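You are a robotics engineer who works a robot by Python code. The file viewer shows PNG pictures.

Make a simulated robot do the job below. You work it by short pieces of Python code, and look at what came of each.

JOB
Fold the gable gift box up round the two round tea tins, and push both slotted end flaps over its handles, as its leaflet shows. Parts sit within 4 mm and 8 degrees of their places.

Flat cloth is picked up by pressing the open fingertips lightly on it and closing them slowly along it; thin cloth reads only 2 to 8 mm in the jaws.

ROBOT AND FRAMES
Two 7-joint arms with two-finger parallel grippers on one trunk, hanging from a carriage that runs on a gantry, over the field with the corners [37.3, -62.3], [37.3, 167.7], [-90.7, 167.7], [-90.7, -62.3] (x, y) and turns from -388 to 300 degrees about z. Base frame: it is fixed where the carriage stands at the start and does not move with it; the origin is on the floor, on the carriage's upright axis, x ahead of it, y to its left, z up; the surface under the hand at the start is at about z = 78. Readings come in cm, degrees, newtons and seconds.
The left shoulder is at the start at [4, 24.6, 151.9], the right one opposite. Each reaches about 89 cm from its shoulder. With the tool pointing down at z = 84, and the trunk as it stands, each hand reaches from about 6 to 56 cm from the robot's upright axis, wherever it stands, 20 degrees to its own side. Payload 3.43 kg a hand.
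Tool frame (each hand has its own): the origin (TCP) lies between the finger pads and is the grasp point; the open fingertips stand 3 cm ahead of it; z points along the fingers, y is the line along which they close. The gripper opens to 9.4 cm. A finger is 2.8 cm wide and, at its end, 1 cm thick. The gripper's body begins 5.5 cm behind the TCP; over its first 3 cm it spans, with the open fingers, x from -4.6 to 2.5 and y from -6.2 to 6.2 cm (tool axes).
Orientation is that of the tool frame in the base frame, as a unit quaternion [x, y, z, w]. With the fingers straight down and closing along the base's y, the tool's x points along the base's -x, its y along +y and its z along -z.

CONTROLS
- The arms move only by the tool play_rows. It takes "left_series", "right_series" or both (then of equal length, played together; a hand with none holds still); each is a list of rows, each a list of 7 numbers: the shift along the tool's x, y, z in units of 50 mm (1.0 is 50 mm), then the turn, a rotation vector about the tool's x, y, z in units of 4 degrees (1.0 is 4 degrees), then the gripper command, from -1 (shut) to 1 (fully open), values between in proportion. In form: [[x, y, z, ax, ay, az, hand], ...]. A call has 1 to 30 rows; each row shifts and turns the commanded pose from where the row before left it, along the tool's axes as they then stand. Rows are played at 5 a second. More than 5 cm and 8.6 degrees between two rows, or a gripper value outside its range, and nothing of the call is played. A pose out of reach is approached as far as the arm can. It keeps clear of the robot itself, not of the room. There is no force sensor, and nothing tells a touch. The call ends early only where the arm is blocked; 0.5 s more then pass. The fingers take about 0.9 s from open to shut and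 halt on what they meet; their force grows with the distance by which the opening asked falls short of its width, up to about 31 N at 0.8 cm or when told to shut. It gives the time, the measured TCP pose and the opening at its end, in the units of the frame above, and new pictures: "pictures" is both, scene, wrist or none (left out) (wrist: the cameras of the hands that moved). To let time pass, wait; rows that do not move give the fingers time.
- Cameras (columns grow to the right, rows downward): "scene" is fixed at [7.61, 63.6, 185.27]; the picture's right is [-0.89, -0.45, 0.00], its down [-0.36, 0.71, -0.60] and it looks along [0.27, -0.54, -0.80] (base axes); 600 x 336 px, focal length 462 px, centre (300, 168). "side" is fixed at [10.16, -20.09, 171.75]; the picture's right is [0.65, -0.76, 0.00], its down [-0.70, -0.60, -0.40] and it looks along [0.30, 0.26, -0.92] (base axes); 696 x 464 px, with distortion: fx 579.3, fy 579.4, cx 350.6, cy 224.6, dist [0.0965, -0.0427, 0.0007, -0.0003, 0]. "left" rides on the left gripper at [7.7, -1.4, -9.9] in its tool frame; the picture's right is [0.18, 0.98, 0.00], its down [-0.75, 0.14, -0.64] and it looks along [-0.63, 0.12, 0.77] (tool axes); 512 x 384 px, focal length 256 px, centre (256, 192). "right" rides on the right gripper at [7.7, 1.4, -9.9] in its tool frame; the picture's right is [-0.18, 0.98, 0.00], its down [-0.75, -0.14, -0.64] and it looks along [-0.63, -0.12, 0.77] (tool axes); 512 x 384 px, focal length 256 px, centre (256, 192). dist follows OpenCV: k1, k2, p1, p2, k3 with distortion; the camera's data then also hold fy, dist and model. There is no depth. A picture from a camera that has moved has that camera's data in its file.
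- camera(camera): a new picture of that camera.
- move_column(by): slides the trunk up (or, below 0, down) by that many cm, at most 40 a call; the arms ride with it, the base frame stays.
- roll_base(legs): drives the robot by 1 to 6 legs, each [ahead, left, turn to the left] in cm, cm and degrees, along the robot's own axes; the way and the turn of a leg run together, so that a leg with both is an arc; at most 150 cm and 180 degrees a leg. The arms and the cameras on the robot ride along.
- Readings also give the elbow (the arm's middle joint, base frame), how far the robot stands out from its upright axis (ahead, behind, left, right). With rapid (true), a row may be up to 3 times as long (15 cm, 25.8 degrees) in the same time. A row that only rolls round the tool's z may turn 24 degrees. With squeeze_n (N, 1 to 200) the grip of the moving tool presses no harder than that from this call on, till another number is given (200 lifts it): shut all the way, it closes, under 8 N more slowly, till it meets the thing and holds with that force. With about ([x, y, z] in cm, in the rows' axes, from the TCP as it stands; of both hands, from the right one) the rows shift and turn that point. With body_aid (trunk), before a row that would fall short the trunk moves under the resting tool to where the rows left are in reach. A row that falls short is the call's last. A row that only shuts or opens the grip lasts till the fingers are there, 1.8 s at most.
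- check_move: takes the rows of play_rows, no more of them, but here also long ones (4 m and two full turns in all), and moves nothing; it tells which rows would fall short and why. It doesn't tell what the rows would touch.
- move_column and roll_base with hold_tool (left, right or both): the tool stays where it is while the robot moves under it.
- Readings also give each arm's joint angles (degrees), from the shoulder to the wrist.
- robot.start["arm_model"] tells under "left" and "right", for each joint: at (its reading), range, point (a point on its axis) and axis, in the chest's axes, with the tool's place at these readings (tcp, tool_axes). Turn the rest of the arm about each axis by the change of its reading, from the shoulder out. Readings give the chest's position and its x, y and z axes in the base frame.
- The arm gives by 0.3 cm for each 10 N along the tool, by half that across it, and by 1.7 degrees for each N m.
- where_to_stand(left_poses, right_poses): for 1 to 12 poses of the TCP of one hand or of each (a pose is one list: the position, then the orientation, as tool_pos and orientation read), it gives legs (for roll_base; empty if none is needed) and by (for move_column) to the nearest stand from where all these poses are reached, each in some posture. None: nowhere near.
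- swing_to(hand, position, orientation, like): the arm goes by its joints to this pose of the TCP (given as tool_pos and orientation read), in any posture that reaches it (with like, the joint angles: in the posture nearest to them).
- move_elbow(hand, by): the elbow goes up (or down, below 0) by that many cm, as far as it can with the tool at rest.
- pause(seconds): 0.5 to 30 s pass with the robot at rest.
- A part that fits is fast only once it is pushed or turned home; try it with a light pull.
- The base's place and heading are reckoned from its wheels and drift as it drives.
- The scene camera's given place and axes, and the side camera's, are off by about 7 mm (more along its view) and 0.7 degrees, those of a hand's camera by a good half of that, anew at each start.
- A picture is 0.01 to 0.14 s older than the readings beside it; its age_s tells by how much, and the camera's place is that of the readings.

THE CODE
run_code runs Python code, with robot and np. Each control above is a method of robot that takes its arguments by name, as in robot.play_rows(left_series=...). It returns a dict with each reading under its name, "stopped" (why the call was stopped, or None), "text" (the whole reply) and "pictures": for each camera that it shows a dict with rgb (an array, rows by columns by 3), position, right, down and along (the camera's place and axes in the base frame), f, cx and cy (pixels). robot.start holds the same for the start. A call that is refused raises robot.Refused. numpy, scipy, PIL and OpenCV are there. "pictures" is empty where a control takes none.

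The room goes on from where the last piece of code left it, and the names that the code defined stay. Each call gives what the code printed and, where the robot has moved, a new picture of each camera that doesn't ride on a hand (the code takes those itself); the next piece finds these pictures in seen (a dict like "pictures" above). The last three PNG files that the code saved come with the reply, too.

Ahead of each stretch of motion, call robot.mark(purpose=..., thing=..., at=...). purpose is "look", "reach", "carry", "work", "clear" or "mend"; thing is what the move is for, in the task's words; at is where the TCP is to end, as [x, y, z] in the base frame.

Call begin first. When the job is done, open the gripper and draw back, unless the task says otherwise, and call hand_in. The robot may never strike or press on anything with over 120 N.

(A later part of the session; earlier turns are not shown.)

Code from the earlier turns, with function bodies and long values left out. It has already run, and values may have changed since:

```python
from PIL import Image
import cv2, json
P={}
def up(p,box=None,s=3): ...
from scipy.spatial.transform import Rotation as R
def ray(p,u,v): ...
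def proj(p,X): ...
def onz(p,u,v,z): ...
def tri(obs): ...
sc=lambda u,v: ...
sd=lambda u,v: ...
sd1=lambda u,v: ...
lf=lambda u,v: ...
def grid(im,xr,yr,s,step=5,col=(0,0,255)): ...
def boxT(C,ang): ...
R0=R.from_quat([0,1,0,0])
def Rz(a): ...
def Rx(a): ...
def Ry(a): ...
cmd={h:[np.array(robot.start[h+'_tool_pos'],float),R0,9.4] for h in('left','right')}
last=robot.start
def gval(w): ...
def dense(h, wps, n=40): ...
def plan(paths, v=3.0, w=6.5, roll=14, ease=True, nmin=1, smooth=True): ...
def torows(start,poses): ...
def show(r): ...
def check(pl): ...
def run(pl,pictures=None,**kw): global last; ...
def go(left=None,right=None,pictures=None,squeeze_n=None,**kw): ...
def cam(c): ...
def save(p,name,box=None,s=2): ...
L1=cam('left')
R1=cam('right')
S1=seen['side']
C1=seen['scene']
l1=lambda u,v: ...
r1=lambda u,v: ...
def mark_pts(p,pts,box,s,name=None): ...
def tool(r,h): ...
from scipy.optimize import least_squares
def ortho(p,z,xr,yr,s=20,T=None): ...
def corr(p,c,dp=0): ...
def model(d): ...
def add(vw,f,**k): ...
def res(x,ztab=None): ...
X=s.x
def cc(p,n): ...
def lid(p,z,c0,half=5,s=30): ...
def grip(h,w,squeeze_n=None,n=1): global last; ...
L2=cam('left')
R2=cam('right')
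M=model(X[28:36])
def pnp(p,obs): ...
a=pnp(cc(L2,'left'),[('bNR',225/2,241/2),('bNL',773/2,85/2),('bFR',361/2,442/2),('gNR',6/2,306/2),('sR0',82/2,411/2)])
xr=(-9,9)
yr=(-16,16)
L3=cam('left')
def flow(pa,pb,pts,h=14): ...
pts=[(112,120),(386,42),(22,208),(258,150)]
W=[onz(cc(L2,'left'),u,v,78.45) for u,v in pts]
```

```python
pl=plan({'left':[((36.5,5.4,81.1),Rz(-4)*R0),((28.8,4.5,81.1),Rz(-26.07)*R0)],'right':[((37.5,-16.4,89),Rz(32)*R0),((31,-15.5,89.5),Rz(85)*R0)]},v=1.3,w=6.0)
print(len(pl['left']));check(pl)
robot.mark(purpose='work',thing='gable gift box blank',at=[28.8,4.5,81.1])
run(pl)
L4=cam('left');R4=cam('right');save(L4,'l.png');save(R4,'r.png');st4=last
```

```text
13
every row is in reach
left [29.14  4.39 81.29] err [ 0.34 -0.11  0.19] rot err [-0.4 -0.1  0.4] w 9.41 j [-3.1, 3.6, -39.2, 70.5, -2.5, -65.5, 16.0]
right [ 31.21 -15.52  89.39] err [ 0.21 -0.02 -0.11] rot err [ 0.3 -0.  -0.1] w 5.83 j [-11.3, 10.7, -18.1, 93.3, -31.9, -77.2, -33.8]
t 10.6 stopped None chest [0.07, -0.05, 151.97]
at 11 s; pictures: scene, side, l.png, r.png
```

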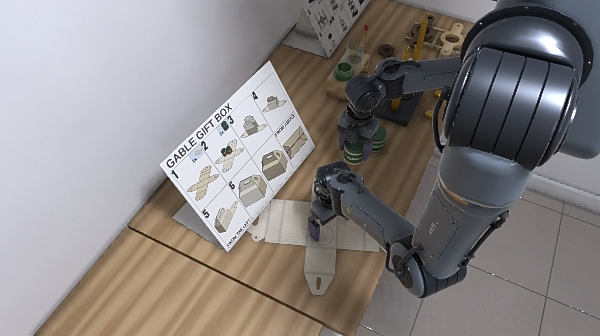

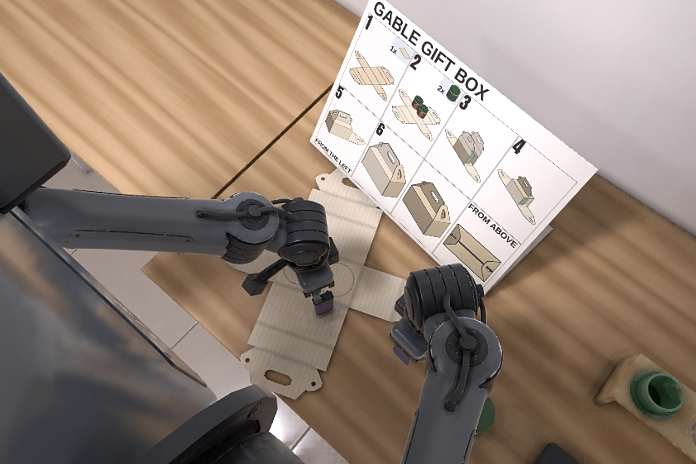

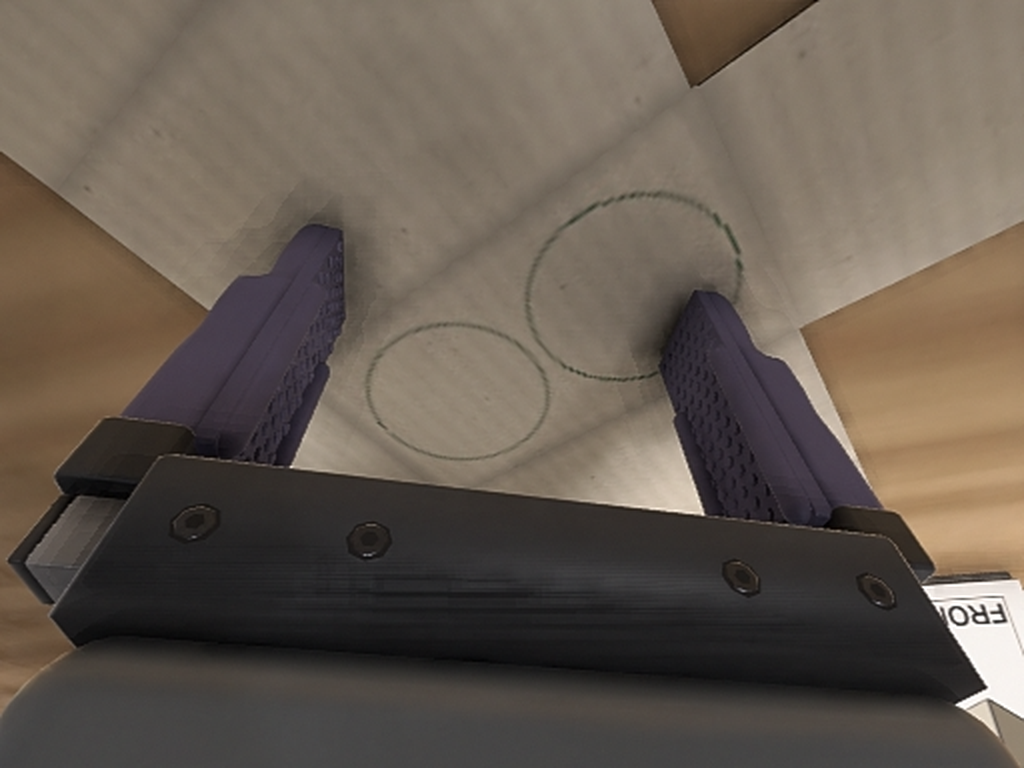

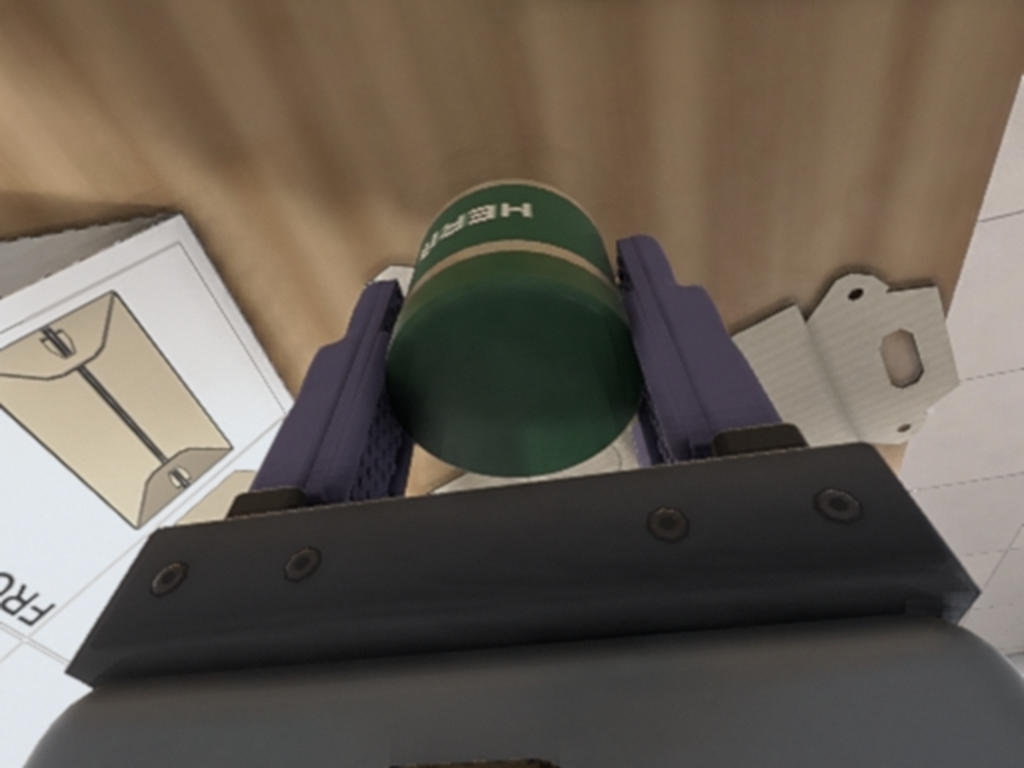

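```python
S4=seen['side'];C4=seen['scene']
xr=(5,80);yr=(-30,35)
Image.fromarray(np.hstack([grid(ortho(cc(S4,'side'),78.3,xr,yr,14),xr,yr,14),grid(ortho(cc(C4,'scene'),78.3,xr,yr,14),xr,yr,14)])).save('o.png')
a=np.hstack([np.array(up(C1,(110,40,330,260),4)),np.array(up(C4,(110,40,330,260),4))]);Image.fromarray(a).save('c.png')
a=np.hstack([np.array(up(S1,(300,0,630,310),2.8)),np.array(up(S4,(300,0,630,310),2.8))]);Image.fromarray(a).save('s.png')
```

```text
at 11 s; pictures: o.png, c.png, s.png
```

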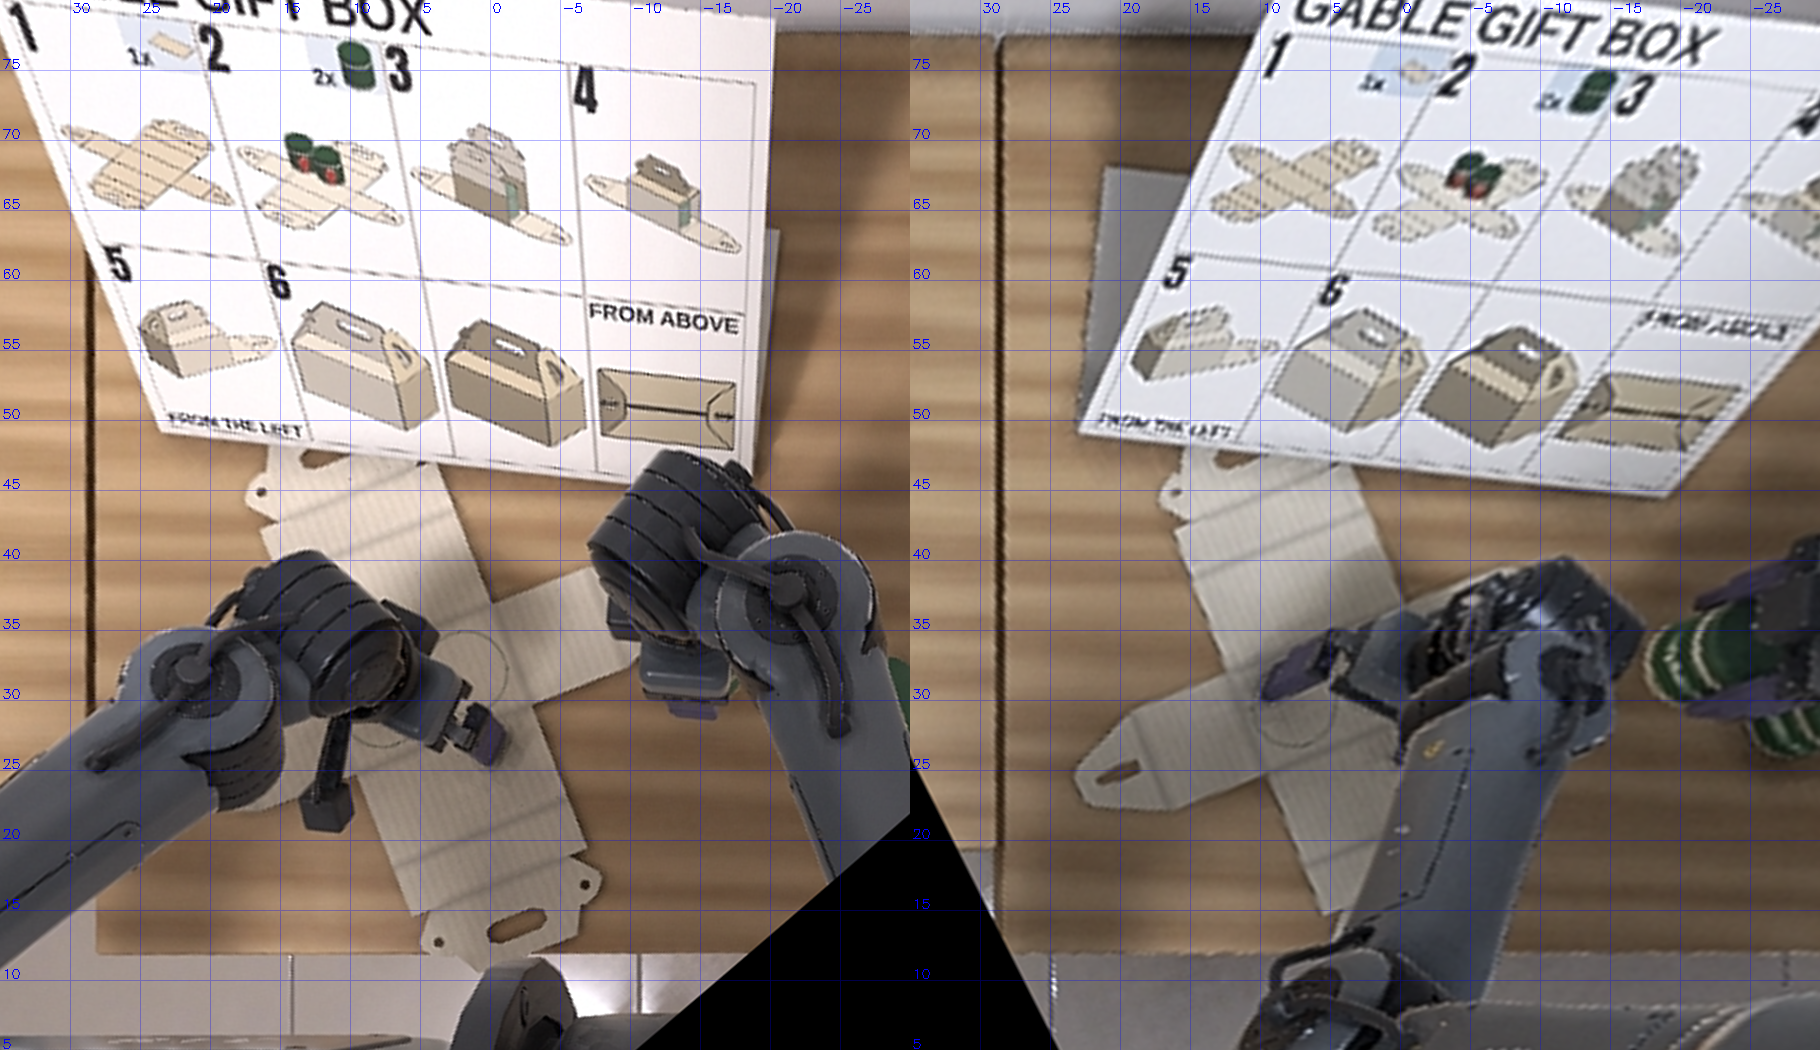

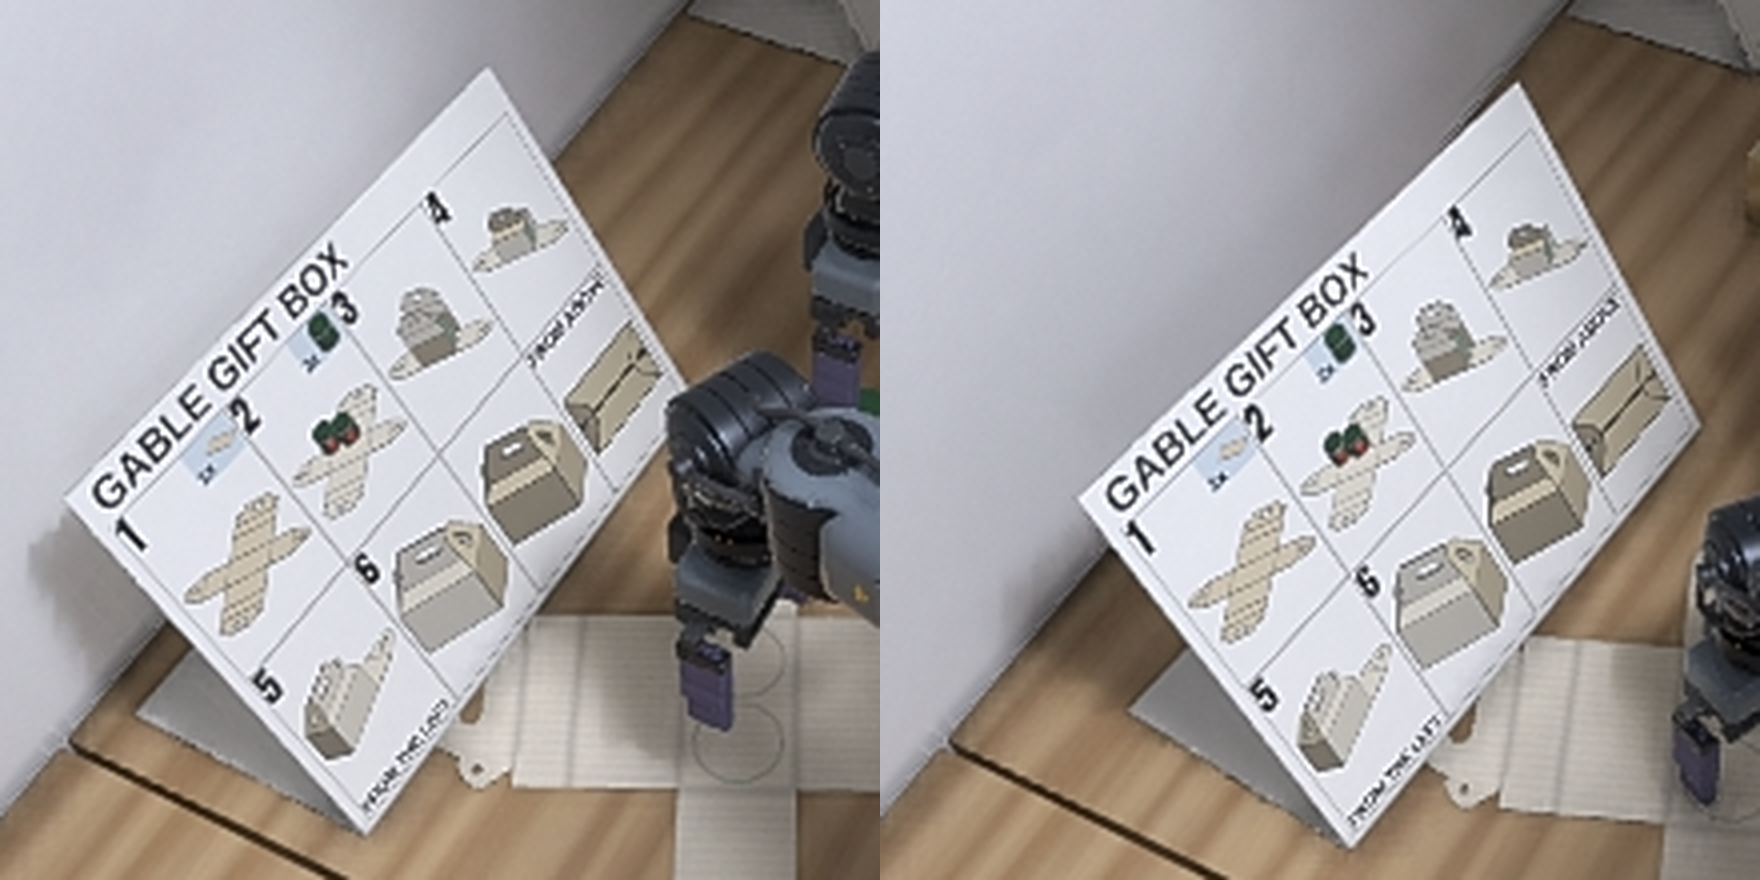

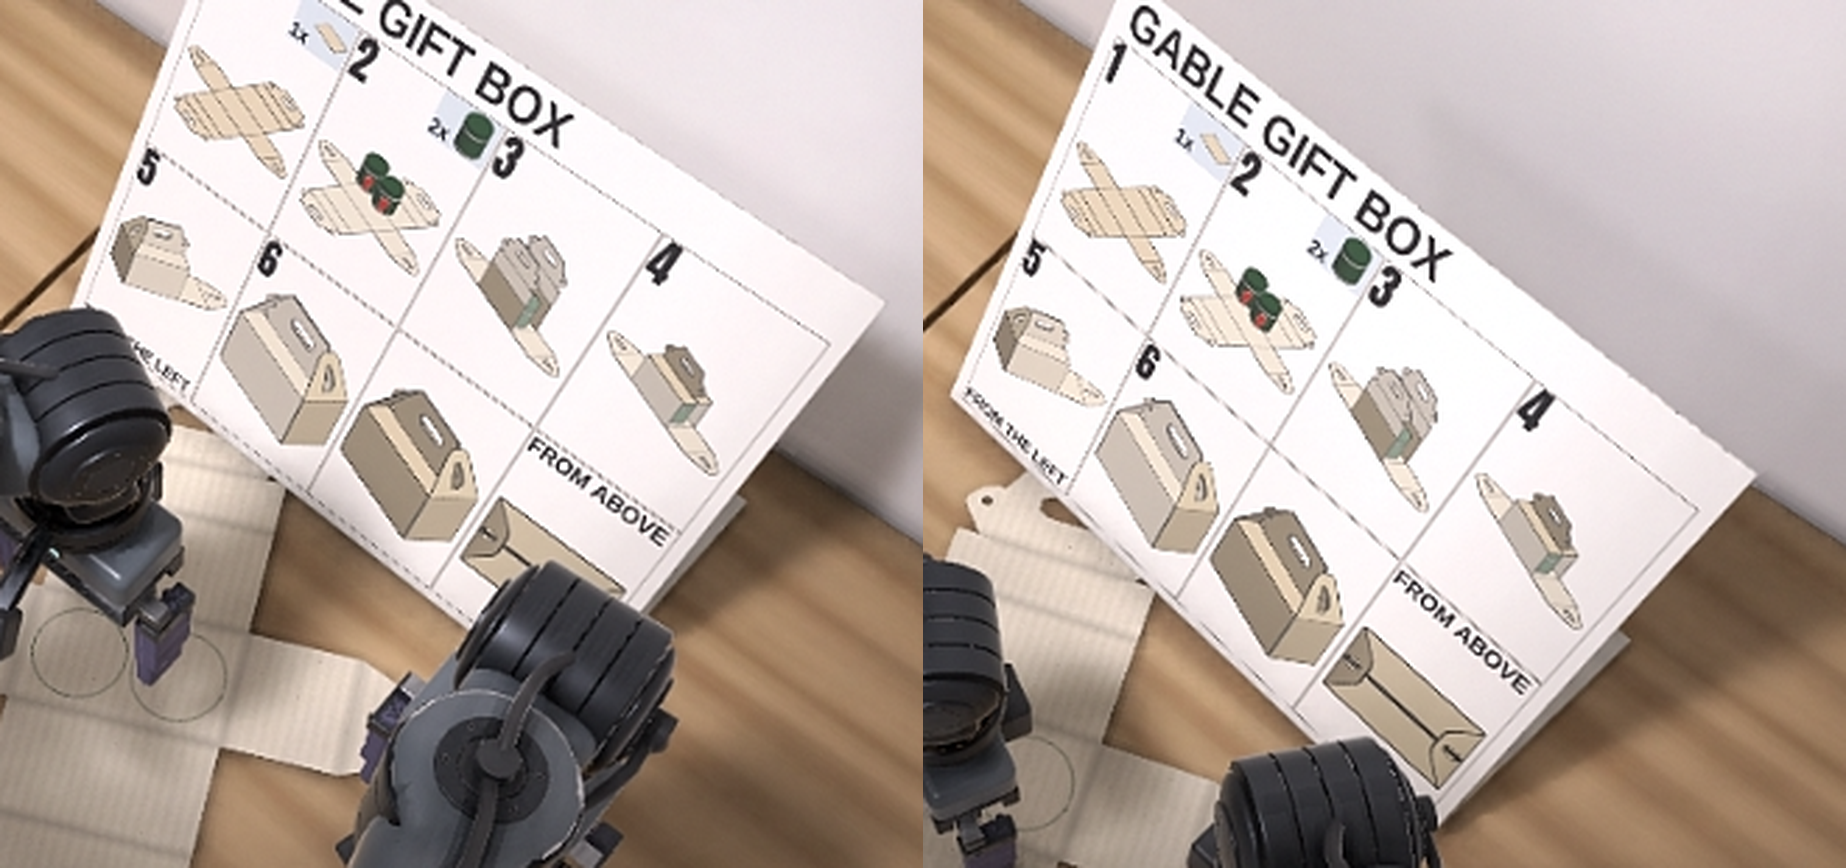

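```python
s4=cc(S4,'side');c4=cc(C4,'scene');s1=cc(S1,'side');c1=cc(C1,'scene')
print('orig BL',onz(c1,110+367/4,40+833/4,78.5),'BR',onz(cc(P['side'],'side'),310+772/4,1006/4,78.5))
print('now BL',onz(c4,110+(1352-880)/4,40+848/4,78.5),'BR',onz(c4,110+(1701-880)/4,40+426/4,78.5))
print('top R',tri([(c4,110+(1519-880)/4,40+82/4),(s4,300+(1757-924)/2.8,474/2.8)]))
Rp=Rx(25)*Rz(85)*R0
pl=plan({'right':[((40,-12,88),Rx(15)*Rz(85)*R0),((43.3,-1.2,85.2),Rp),((52.5,1.4,85.2),Rp)]},v=2.5)
check(pl)
AM=robot.start['arm_model']
def fk(h,j,chest=(0,0,152),head=0,all=False):
    m=AM[h];Rm=np.eye(3);t=np.zeros(3);pts=[]
    for a,p,ax,q in zip(m['at'],m['point'],m['axis'],j):
        p=np.array(p);pts.append(Rm@p+t)
        Rj=R.from_rotvec(np.array(ax)/np.linalg.norm(ax)*np.radians(q-a)).as_matrix()
        t=t+Rm@(p-Rj@p);Rm=Rm@Rj
    H=Rz(head).as_matrix()
    pos=H@(Rm@np.array(m['tcp'])+t)+chest;rot=R.from_matrix(H@Rm@np.array(m['tool_axes']).T)
    return (pos,rot,[H@p+chest for p in pts]) if all else (pos,rot)
def ik(h,pos,rot,j0,chest=(0,0,152),head=0):
    rg=np.array(AM[h]['range']);mid=rg.mean(1);half=(rg[:,1]-rg[:,0])/2
    def f(j):
        p,r=fk(h,j,chest,head);return np.r_[(p-pos)*3,np.degrees((r*rot.inv()).as_rotvec()),.3*((j-mid)/half)**3,.002*(j-j0)]
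    s=least_squares(f,np.clip(j0,rg[:,0]+.1,rg[:,1]-.1),bounds=(rg[:,0],rg[:,1]));return s.x,np.linalg.norm(s.fun[:6])
print(fk('right',last['right_joint angles'])[0],fk('left',last['left_joint angles'])[0])
def tipP(tip,rot): return np.array(tip,float)-rot.apply([0,0,3])
keys=[('right','push',(52.5,1.4,85.2),Rp),('right','tinL',(28.8,7.7,83),Rz(90)*R0),('right','far',(44.6,4.5,81.2),Rz(90)*R0),('right','tilt',(29,4.5,97),Ry(20)*Rz(90)*R0),('right','pinch',(28.8,4.5,91),Rz(90)*R0),
('right','flap',tipP((28.8,-9,78.2),Rx(40)*Rz(90)*R0),Rx(40)*Rz(90)*R0),('left','near',tipP((11,4.5,77),Ry(-50)*R0),Ry(-50)*R0),('left','near2',tipP((24.5,4.5,84),Ry(-50)*R0),Ry(-50)*R0),
('left','flap',tipP((28.8,18,78.2),Rx(-40)*Rz(-90)*R0),Rx(-40)*Rz(-90)*R0),('left','gable',tipP((28.8,9,90),Rx(-45)*Rz(-90)*R0),Rx(-45)*Rz(-90)*R0),('left','hold',(28.8,4.5,91),Rz(-90)*R0)]
for ch in [(0,0,146),(-5,4,143)]:
    print(ch)
    for h,n,p,r in keys:
        j,e=ik(h,np.array(p),r,np.array(last[h+'_joint angles']),ch);print(h,n,j.round(0),round(e,2))
```

```text
orig BL [55.61 25.14 78.5 ] BR [ 54.33 -16.63  78.5 ]
now BL [49.01 22.99 78.5 ] BR [ 44.38 -18.78  78.5 ]
top R (array([ 59.33, -20.26, 104.68]), [0.04, 0.04])
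right hand would fall short: row 13, 14 (row 13: the arm is stretched; short by 0.8 cm and 0.0 degrees; the last pose is in reach with the trunk moved by -10.0 cm; with body_aid the robot looks for a place from which the rows are in reach)
[ 31.02 -15.49  89.55] [29.06  4.52 81.34]
(0, 0, 146)
right push [ 33.  -9. -10.  31. -39. -52. -38.] 0.0
right tinL [  7.  -2. -54.  72. -22. -77. -15.] 0.0
right far [ 27. -11. -41.  38. -22. -64. -29.] 0.0
right tilt [  -1.  -11.  -37.   92.    8. -114.  -59.] 0.0
right pinch [ -1.   0. -45.  93. -19. -92. -26.] 0.0
right flap [ -2.  25. -30.  76. -54. -17. -14.] 0.0
left near [-35.   3. -57.  67.  57.   7.  22.] 0.0
left near2 [-27.   9. -56.  90.  54. -12.   9.] 0.0
left flap [  7.  43. -51.  77. -44.   2.  -4.] 0.0
left gable [  7.  47. -50. 103. -46.  -7.  14.] 0.0
left hold [-10.   6. -32. 103. -24. -92. -33.] 0.0
(-5, 4, 143)
right push [ 39.  -9.   4.  26. -32. -60. -54.] 0.0
right tinL [  7.  -1. -42.  77. -29. -82. -20.] 0.0
right far [ 31.  -9. -34.  39. -27. -67. -31.] 0.0
right tilt [   1.  -12.  -28.   95.    0. -115.  -60.] 5.0
right pinch [ -1.  -1. -36.  97. -15. -97. -40.] 0.0
right flap [  7.  32. -35.  76. -57. -10.  -6.] 0.0
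left near [-31.   1. -59.  73.  58.   0.  16.] 0.0
left near2 [-22.   4. -57.  91.  56. -18.   3.] 0.0
left flap [ 14.  39. -52.  78. -48.  -2.   2.] 0.0
left gable [ 18.  42. -54. 101. -50.  -9.  22.] 0.0
left hold [ -2.  -1. -35.  98. -15. -97. -41.] 0.0
at 13 s; pictures: scene, side
```

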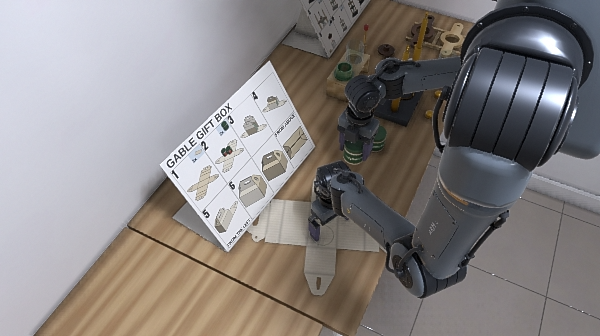

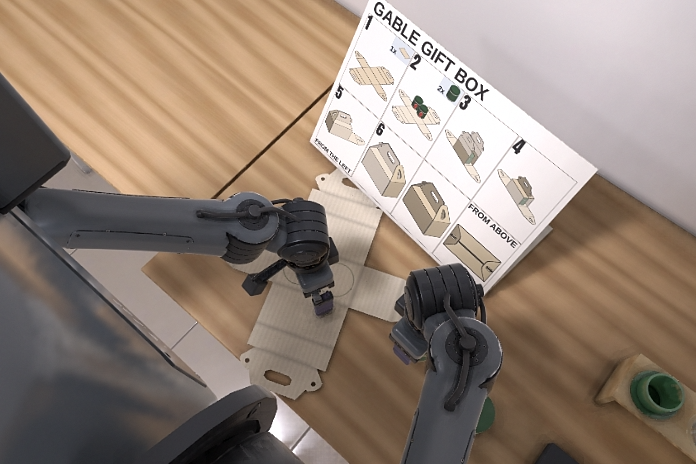

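```python
robot.mark(purpose='mend',thing='leaflet stand, dragged along with the blank',at=[52.5,1.4,85.2])
r=robot.move_column(by=-5,hold_tool='both');last=r;show(r)
L5=cam('left');print(flow(L4,L5,[(348,42),(400,164),(270,172)]))
pl=plan({'right':[((39.5,-12,88),Rx(15)*Rz(85)*R0),((43.0,-3,85.4),Rp),((44.5,-.8,85.2),Rp),((48.0,.2,85.2),Rp)],'left':[((28.8,4.5,81.0),None),(None,None),(None,None),(None,None)]},v=1.8)
check(pl)
run(pl)
L6=cam('left');R6=cam('right');print(flow(L5,L6,[(348,42),(400,164),(270,172)]));save(R6,'r.png')
```

```text
left [28.83  4.5  81.27] err [0.03 0.   0.17] rot err [-0.4 -0.   0.2] w 9.37 j [-6.2, 6.1, -38.8, 83.0, -4.3, -74.1, 17.5]
right [ 31.19 -15.46  89.43] err [ 0.19  0.04 -0.07] rot err [ 0.3 -0.  -0.1] w 5.83 j [-14.7, 5.0, -10.8, 102.5, -38.0, -86.2, -35.3]
t 14.0 stopped None chest [-0.01, -0.01, 146.9]
[[ -0.75   2.78]
 [ -0.18   0.72]
 [-17.44  30.59]]
every row is in reach
left [28.9   4.4  81.34] err [ 0.1  -0.1   0.34] rot err [-0.6 -0.2  0.4] w 9.36 j [-6.2, 6.1, -38.5, 83.2, -4.4, -73.8, 17.5]
right [47.49  0.36 85.09] err [-0.51  0.16 -0.11] rot err [0.1 0.6 0.2] w 5.85 j [18.0, -11.3, -2.4, 50.9, -35.3, -63.4, -46.8]
t 17.7 stopped None chest [-0.05, -0.07, 146.79]
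[[-20.2   12.34]
 [ 14.62  19.3 ]
 [ 14.14 -18.1 ]]
at 18 s; pictures: scene, side, r.png
```

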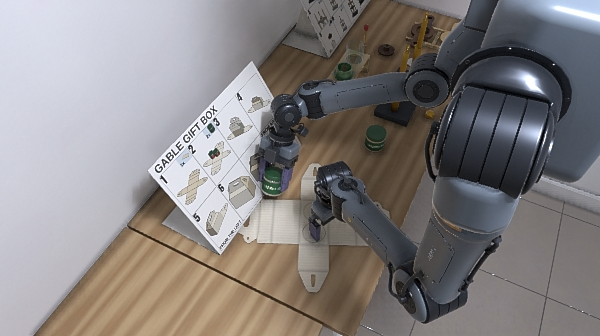

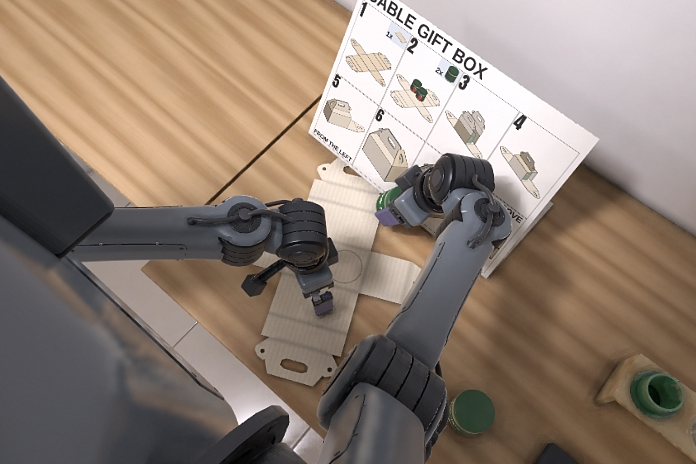

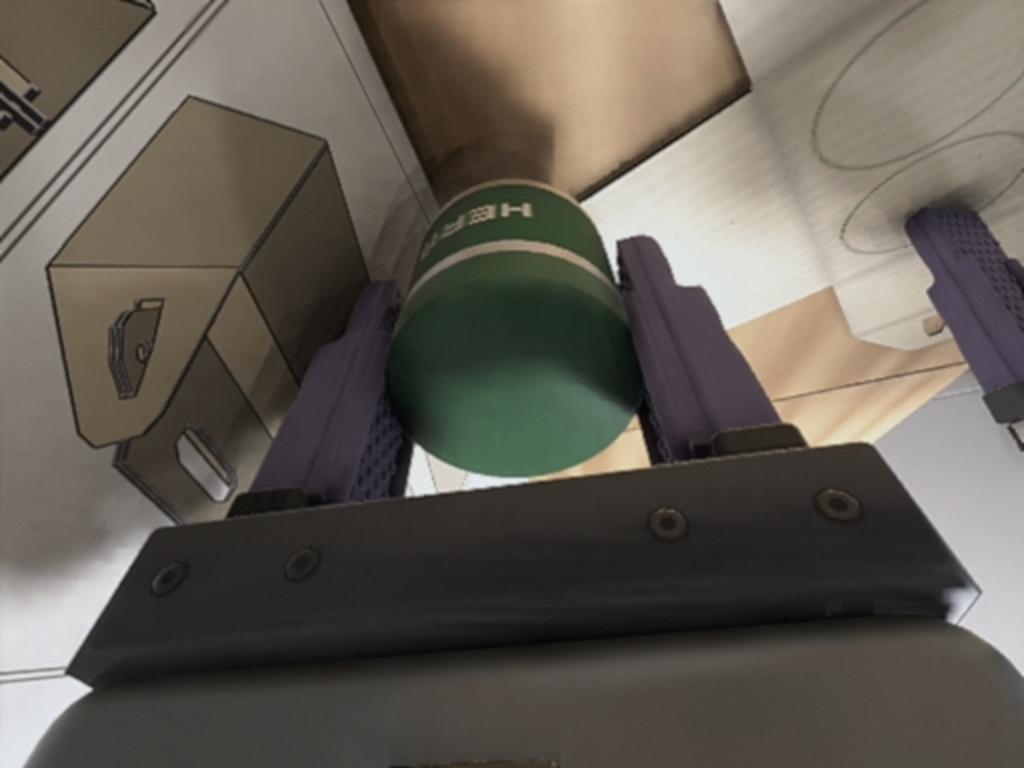

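```python
S6=seen['side'];C6=seen['scene']
xr=(5,70);yr=(-25,30)
Image.fromarray(np.hstack([grid(ortho(cc(S6,'side'),78.3,xr,yr,16),xr,yr,16),grid(ortho(cc(C6,'scene'),78.3,xr,yr,16),xr,yr,16)])).save('o.png')
xr=(38,60);yr=(-2,26)
Image.fromarray(np.hstack([grid(ortho(cc(q,'side'),78.3,xr,yr,22),xr,yr,22,step=2) for q in (P['side'],S4,S6)])).save('c.png')
save(L6,'l.png')
```

```text
at 18 s; pictures: o.png, c.png, l.png
```

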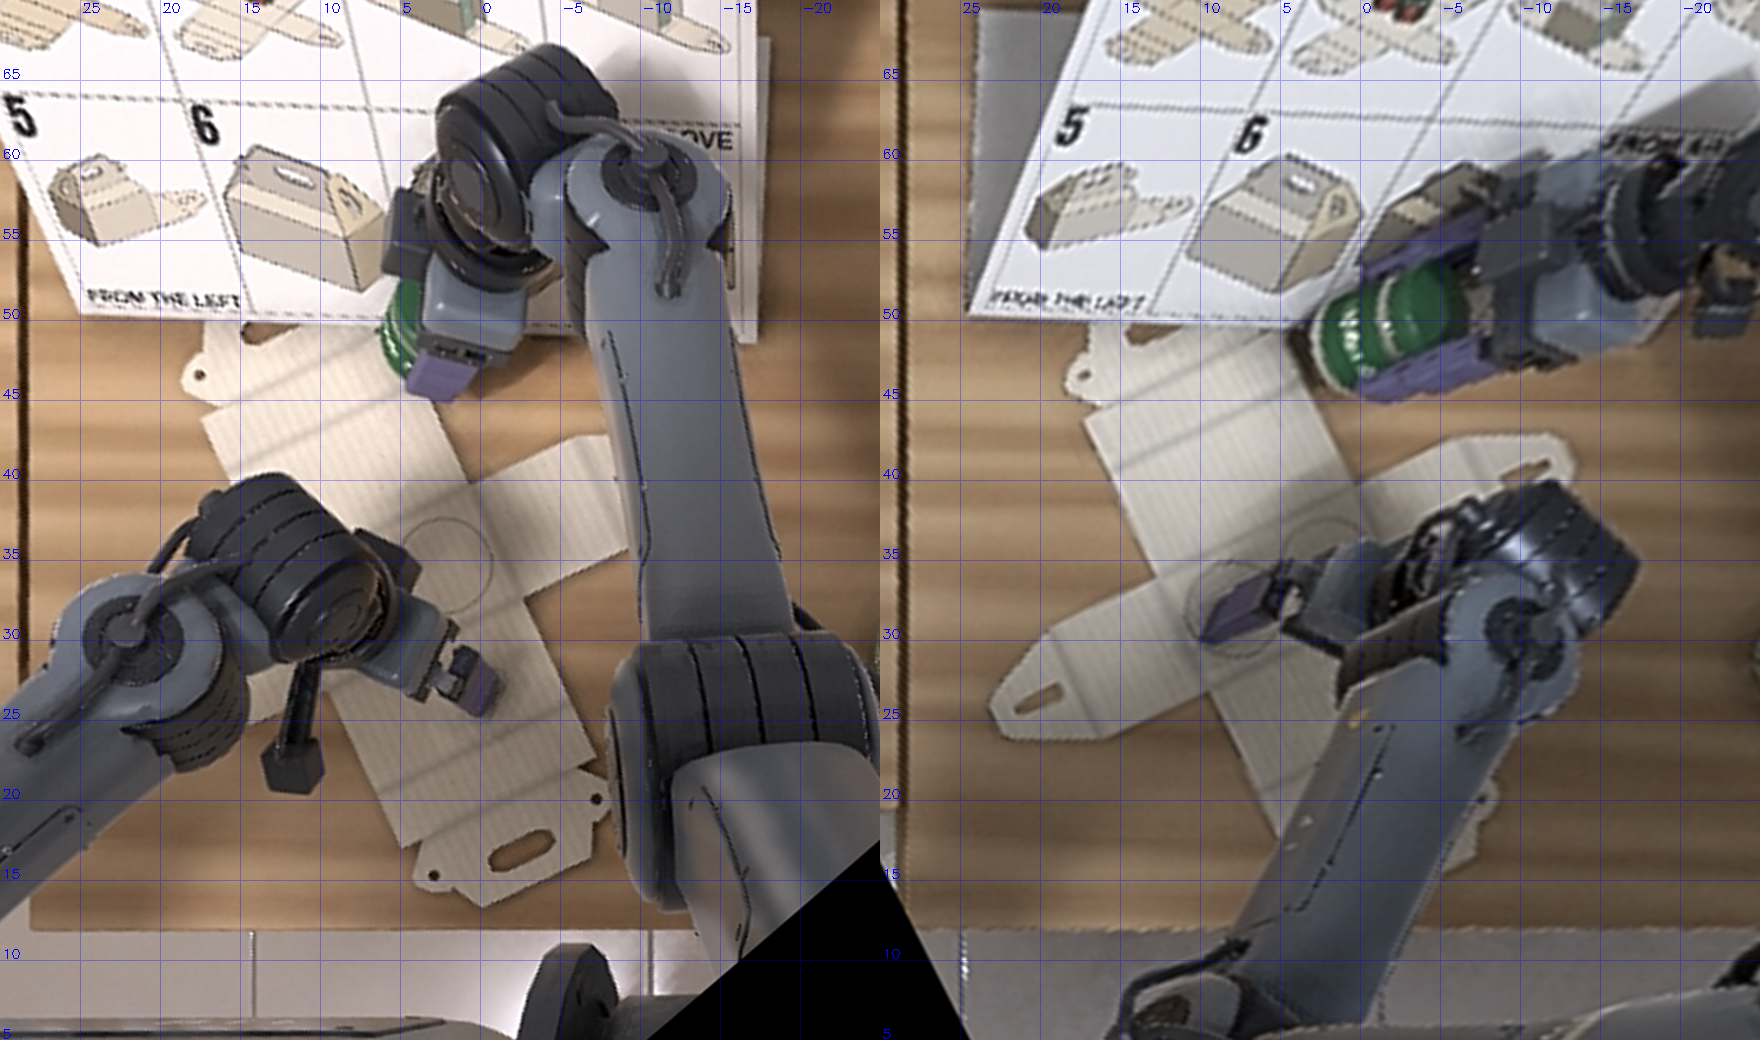

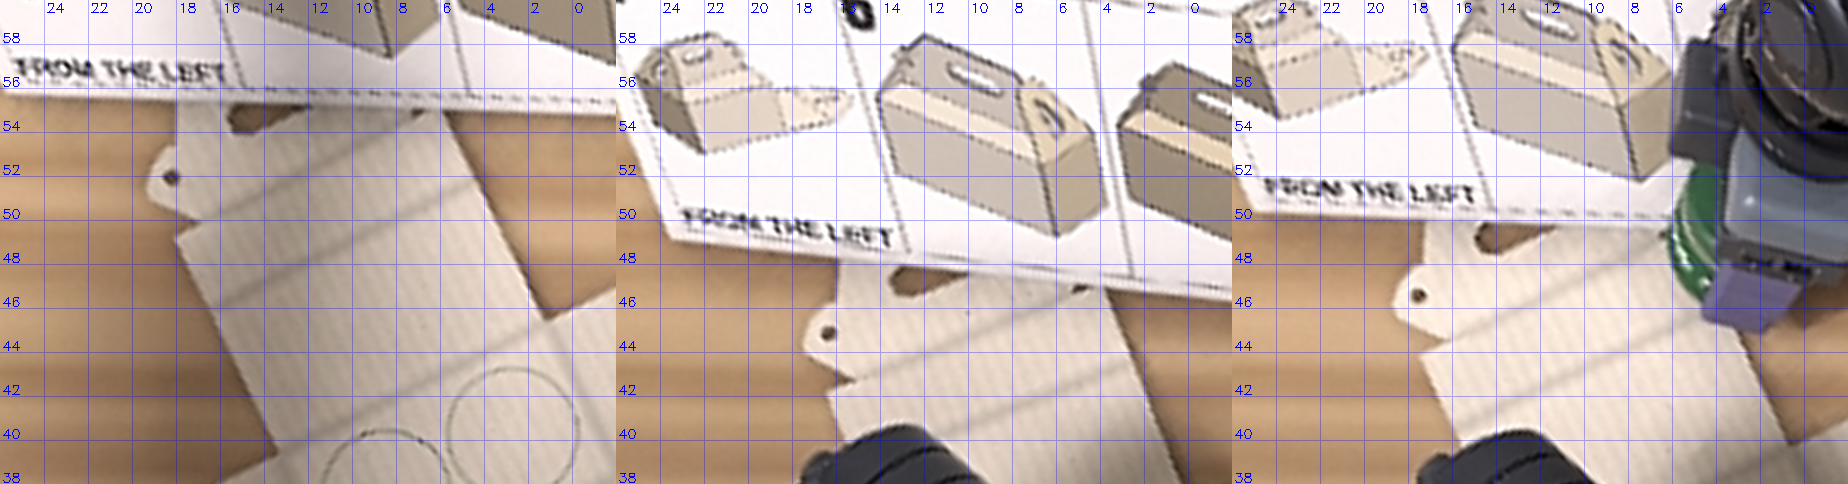

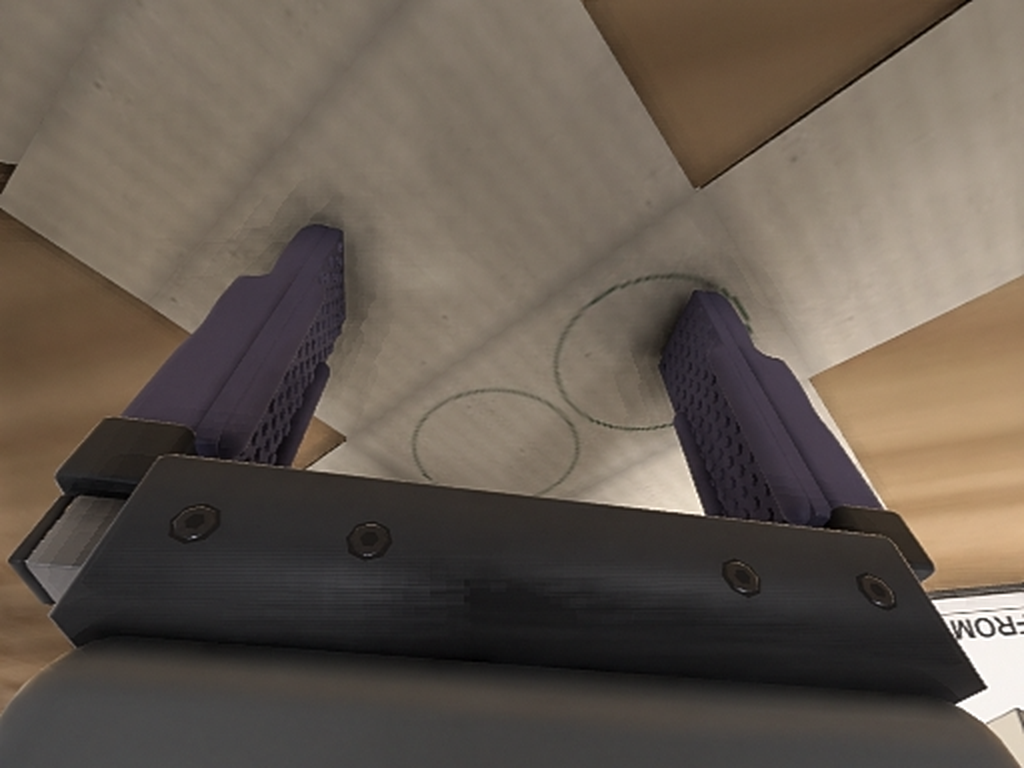

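```python
def enh(im,g=0.7): return (255*(np.array(im)/255.)**g).astype(np.uint8)
a=enh(up(P['left'],(200,0,400,70),8));b=enh(up(L1,(140,205,360,265),1600/220));c=enh(up(L1,(0,195,60,240),12));d=enh(up(R4,(0,85,160,215),4.15))
Image.fromarray(np.vstack([a[:,:1599],b[:,:1599]])).save('o.png')
e=enh(up(R6,(160,0,320,125),5));f=enh(up(R1,(260,180,360,245),8))
H=lambda ims:np.hstack([np.pad(i,((0,max(j.shape[0] for j in ims)-i.shape[0]),(0,0),(0,0))) for i in ims])
V=lambda ims:np.vstack([np.pad(i,((0,0),(0,max(j.shape[1] for j in ims)-i.shape[1]),(0,0))) for i in ims])
Image.fromarray(V([H([c,d]),H([e,f])])).save('c.png')
Image.fromarray(H([enh(up(C6,(155,185,275,265),7)),enh(up(P['right'],(385,80,460,190),6))])).save('s.png')
```

```text
at 18 s; pictures: o.png, c.png, s.png
```

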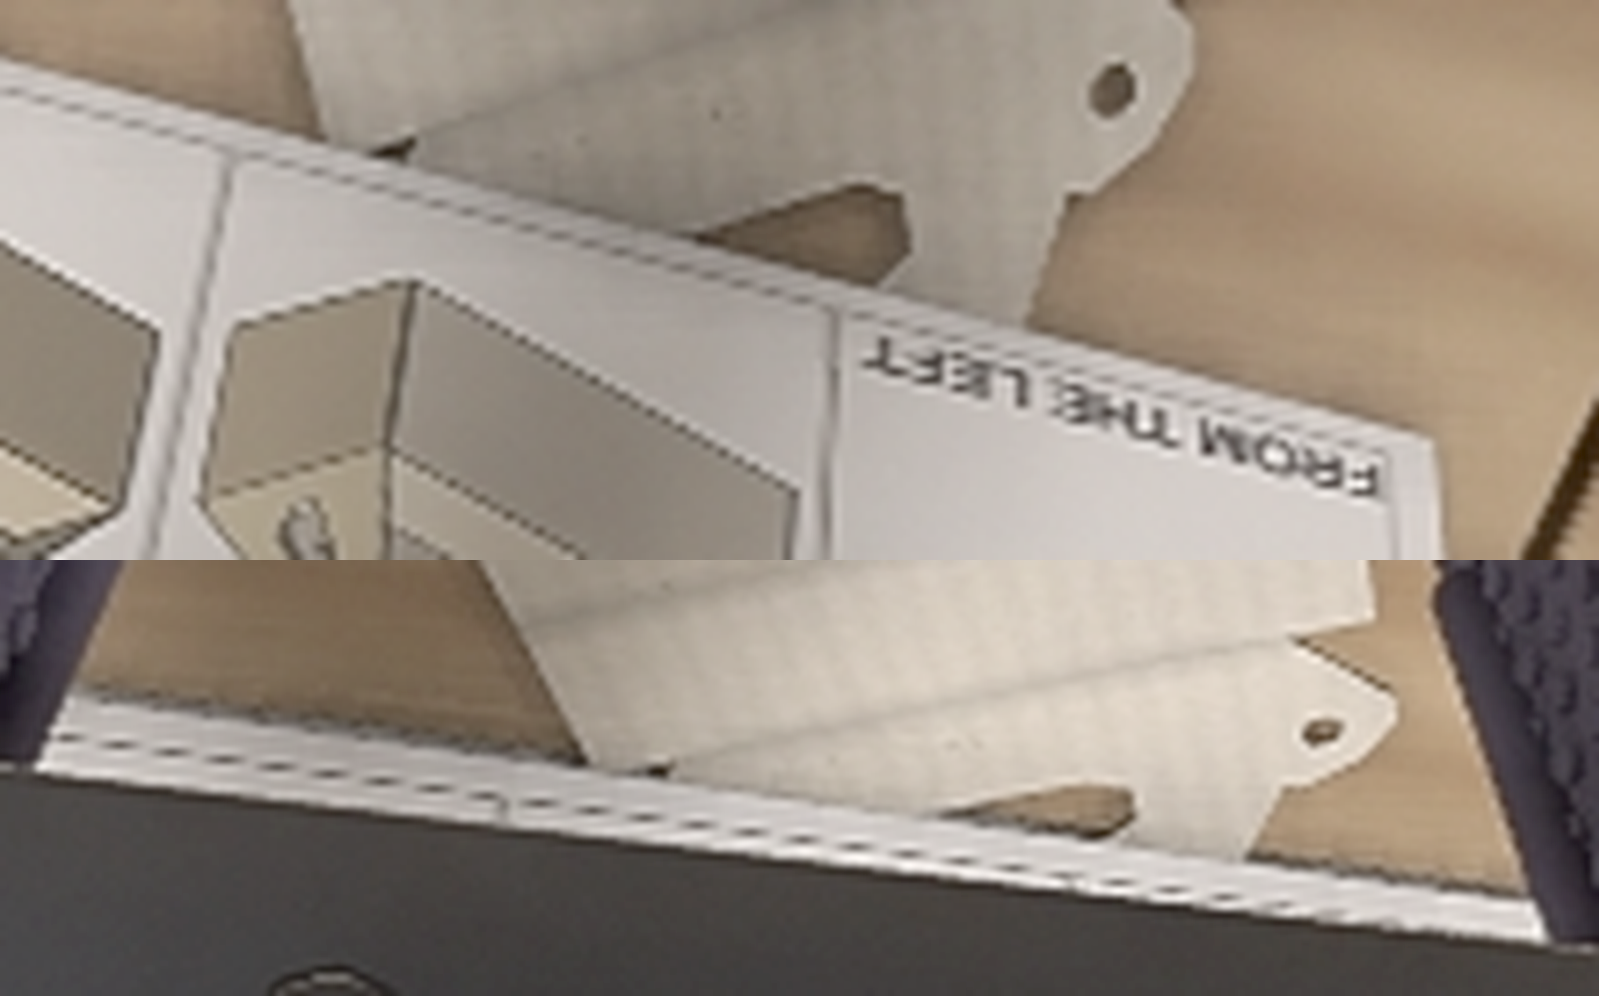

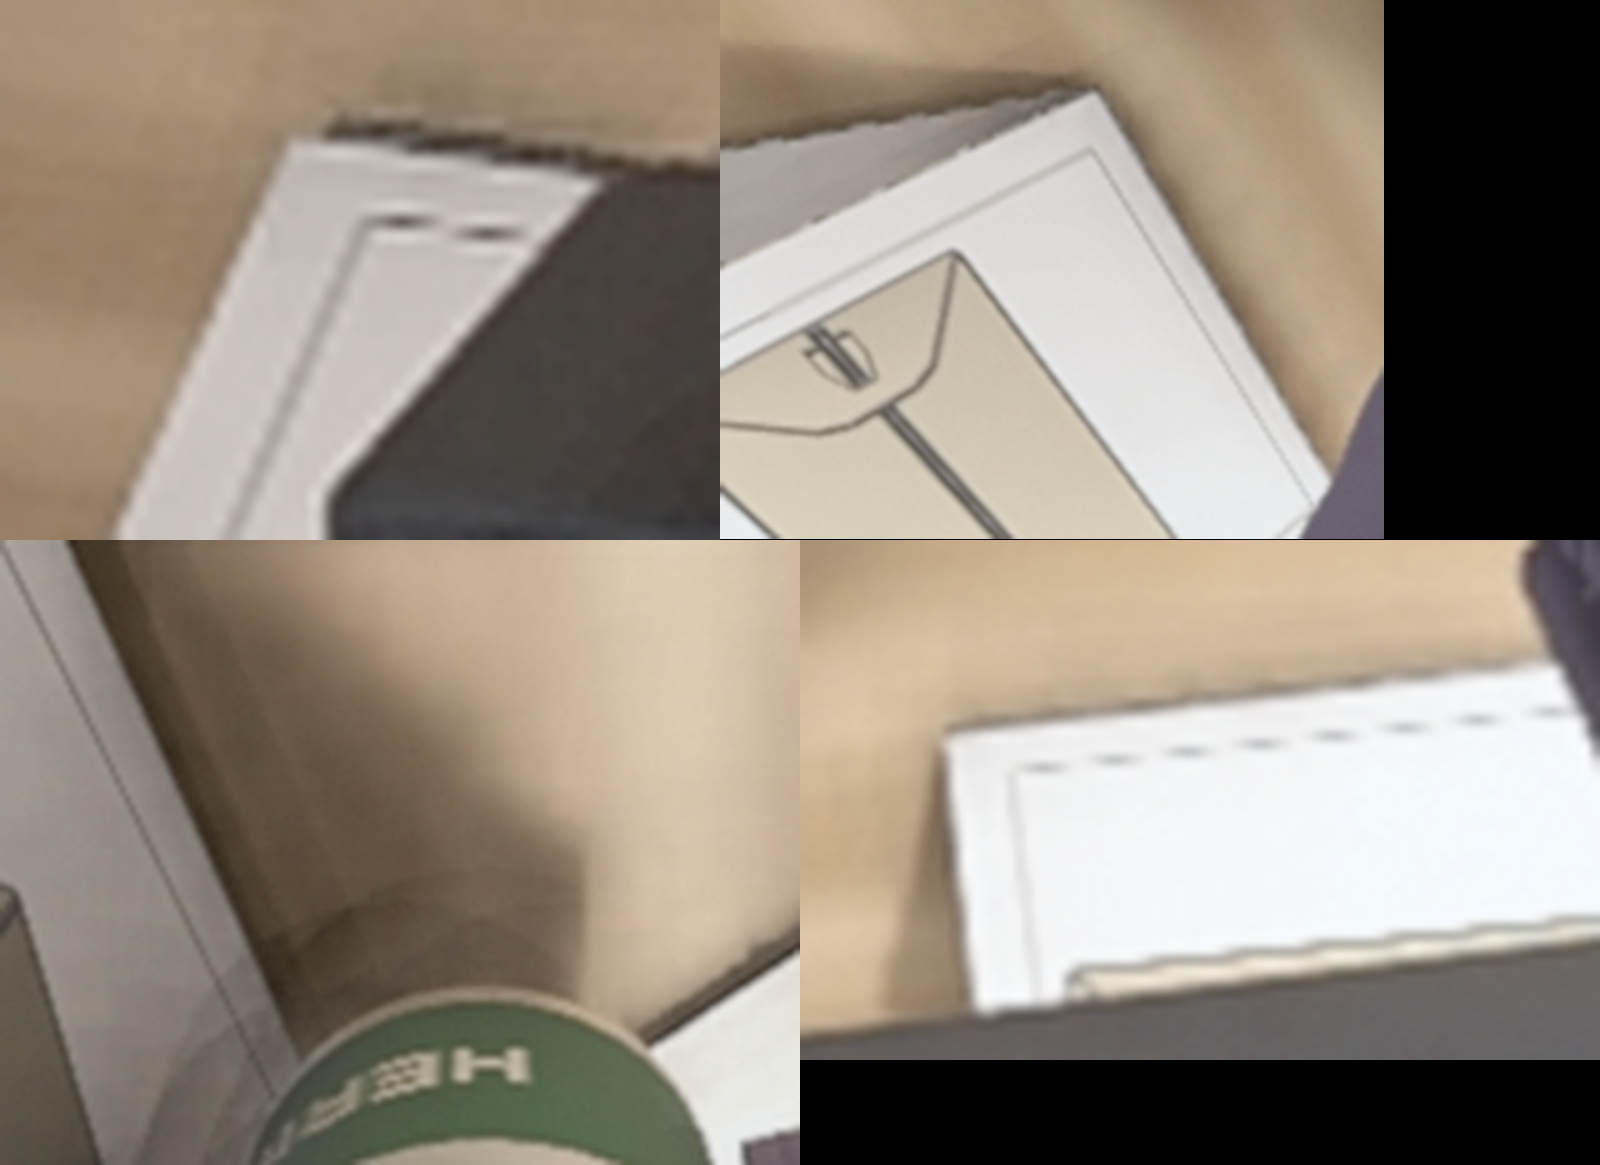

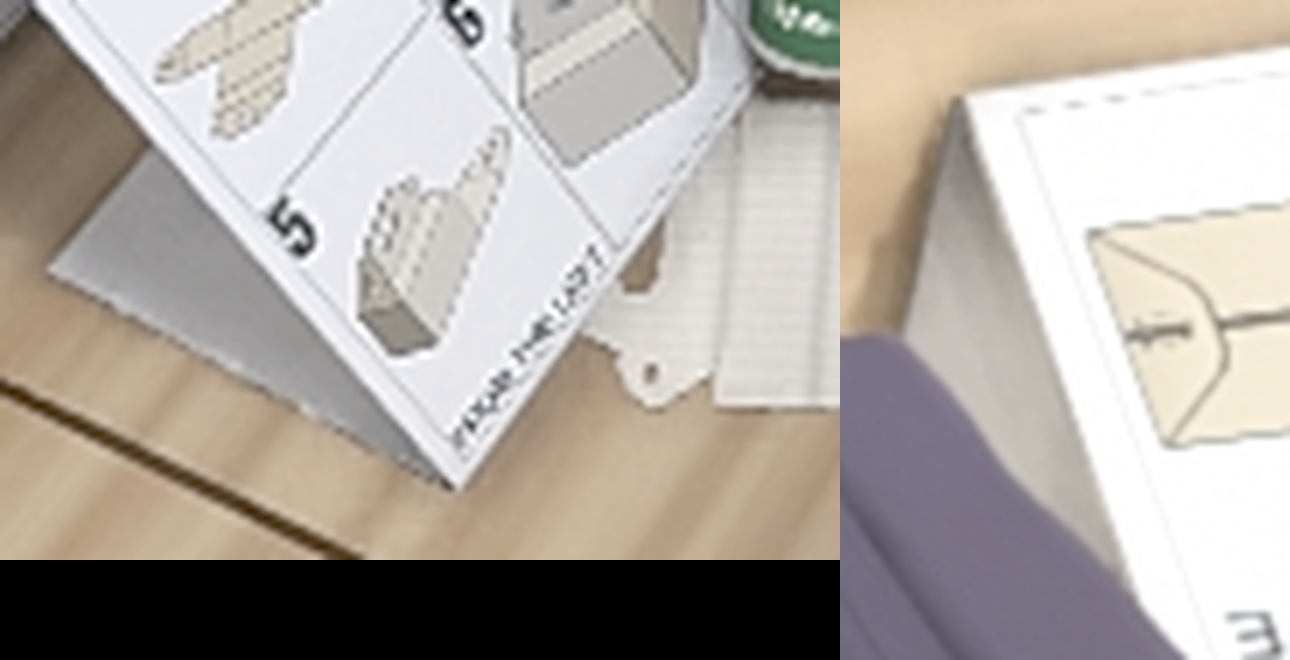

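```python
r=robot.pause(seconds=4);last=r;show(r)
L7=cam('left');R7=cam('right');S7=cam('side')
print('L',flow(L6,L7,[(348,94),(408,188),(172,219)]))
print('R',flow(R6,R7,[(375,45),(416,145),(120,133),(25,133),(163,70)]))
print('S',flow(S6,S7,[(325,168),(313,135),(380,150),(340,110)],h=8))
```

```text
left [28.85  4.41 81.34] err [ 0.05 -0.09  0.34] rot err [-0.6 -0.1  0.3] w 9.38 j [-6.2, 6.0, -38.6, 83.1, -4.4, -74.0, 17.4]
right [47.59  0.46 85.17] err [-0.41  0.26 -0.03] rot err [0.  0.5 0.2] w 5.85 j [18.1, -11.3, -2.5, 50.8, -35.2, -63.3, -46.9]
t 23.8 stopped None chest [-0.04, -0.07, 146.8]
L [[-0.76  4.45]
 [ 0.92  1.7 ]
 [ 1.36  2.99]]
R [[-0.97  0.21]
 [-0.35  0.45]
 [-0.69 -0.41]
 [-0.82 -0.56]
 [-0.57 -0.13]]
S [[ 0.59 -0.55]
 [ 0.62 -0.52]
 [ 1.25  0.39]
 [ 0.55 -0.49]]
at 24 s; pictures: scene, side
```

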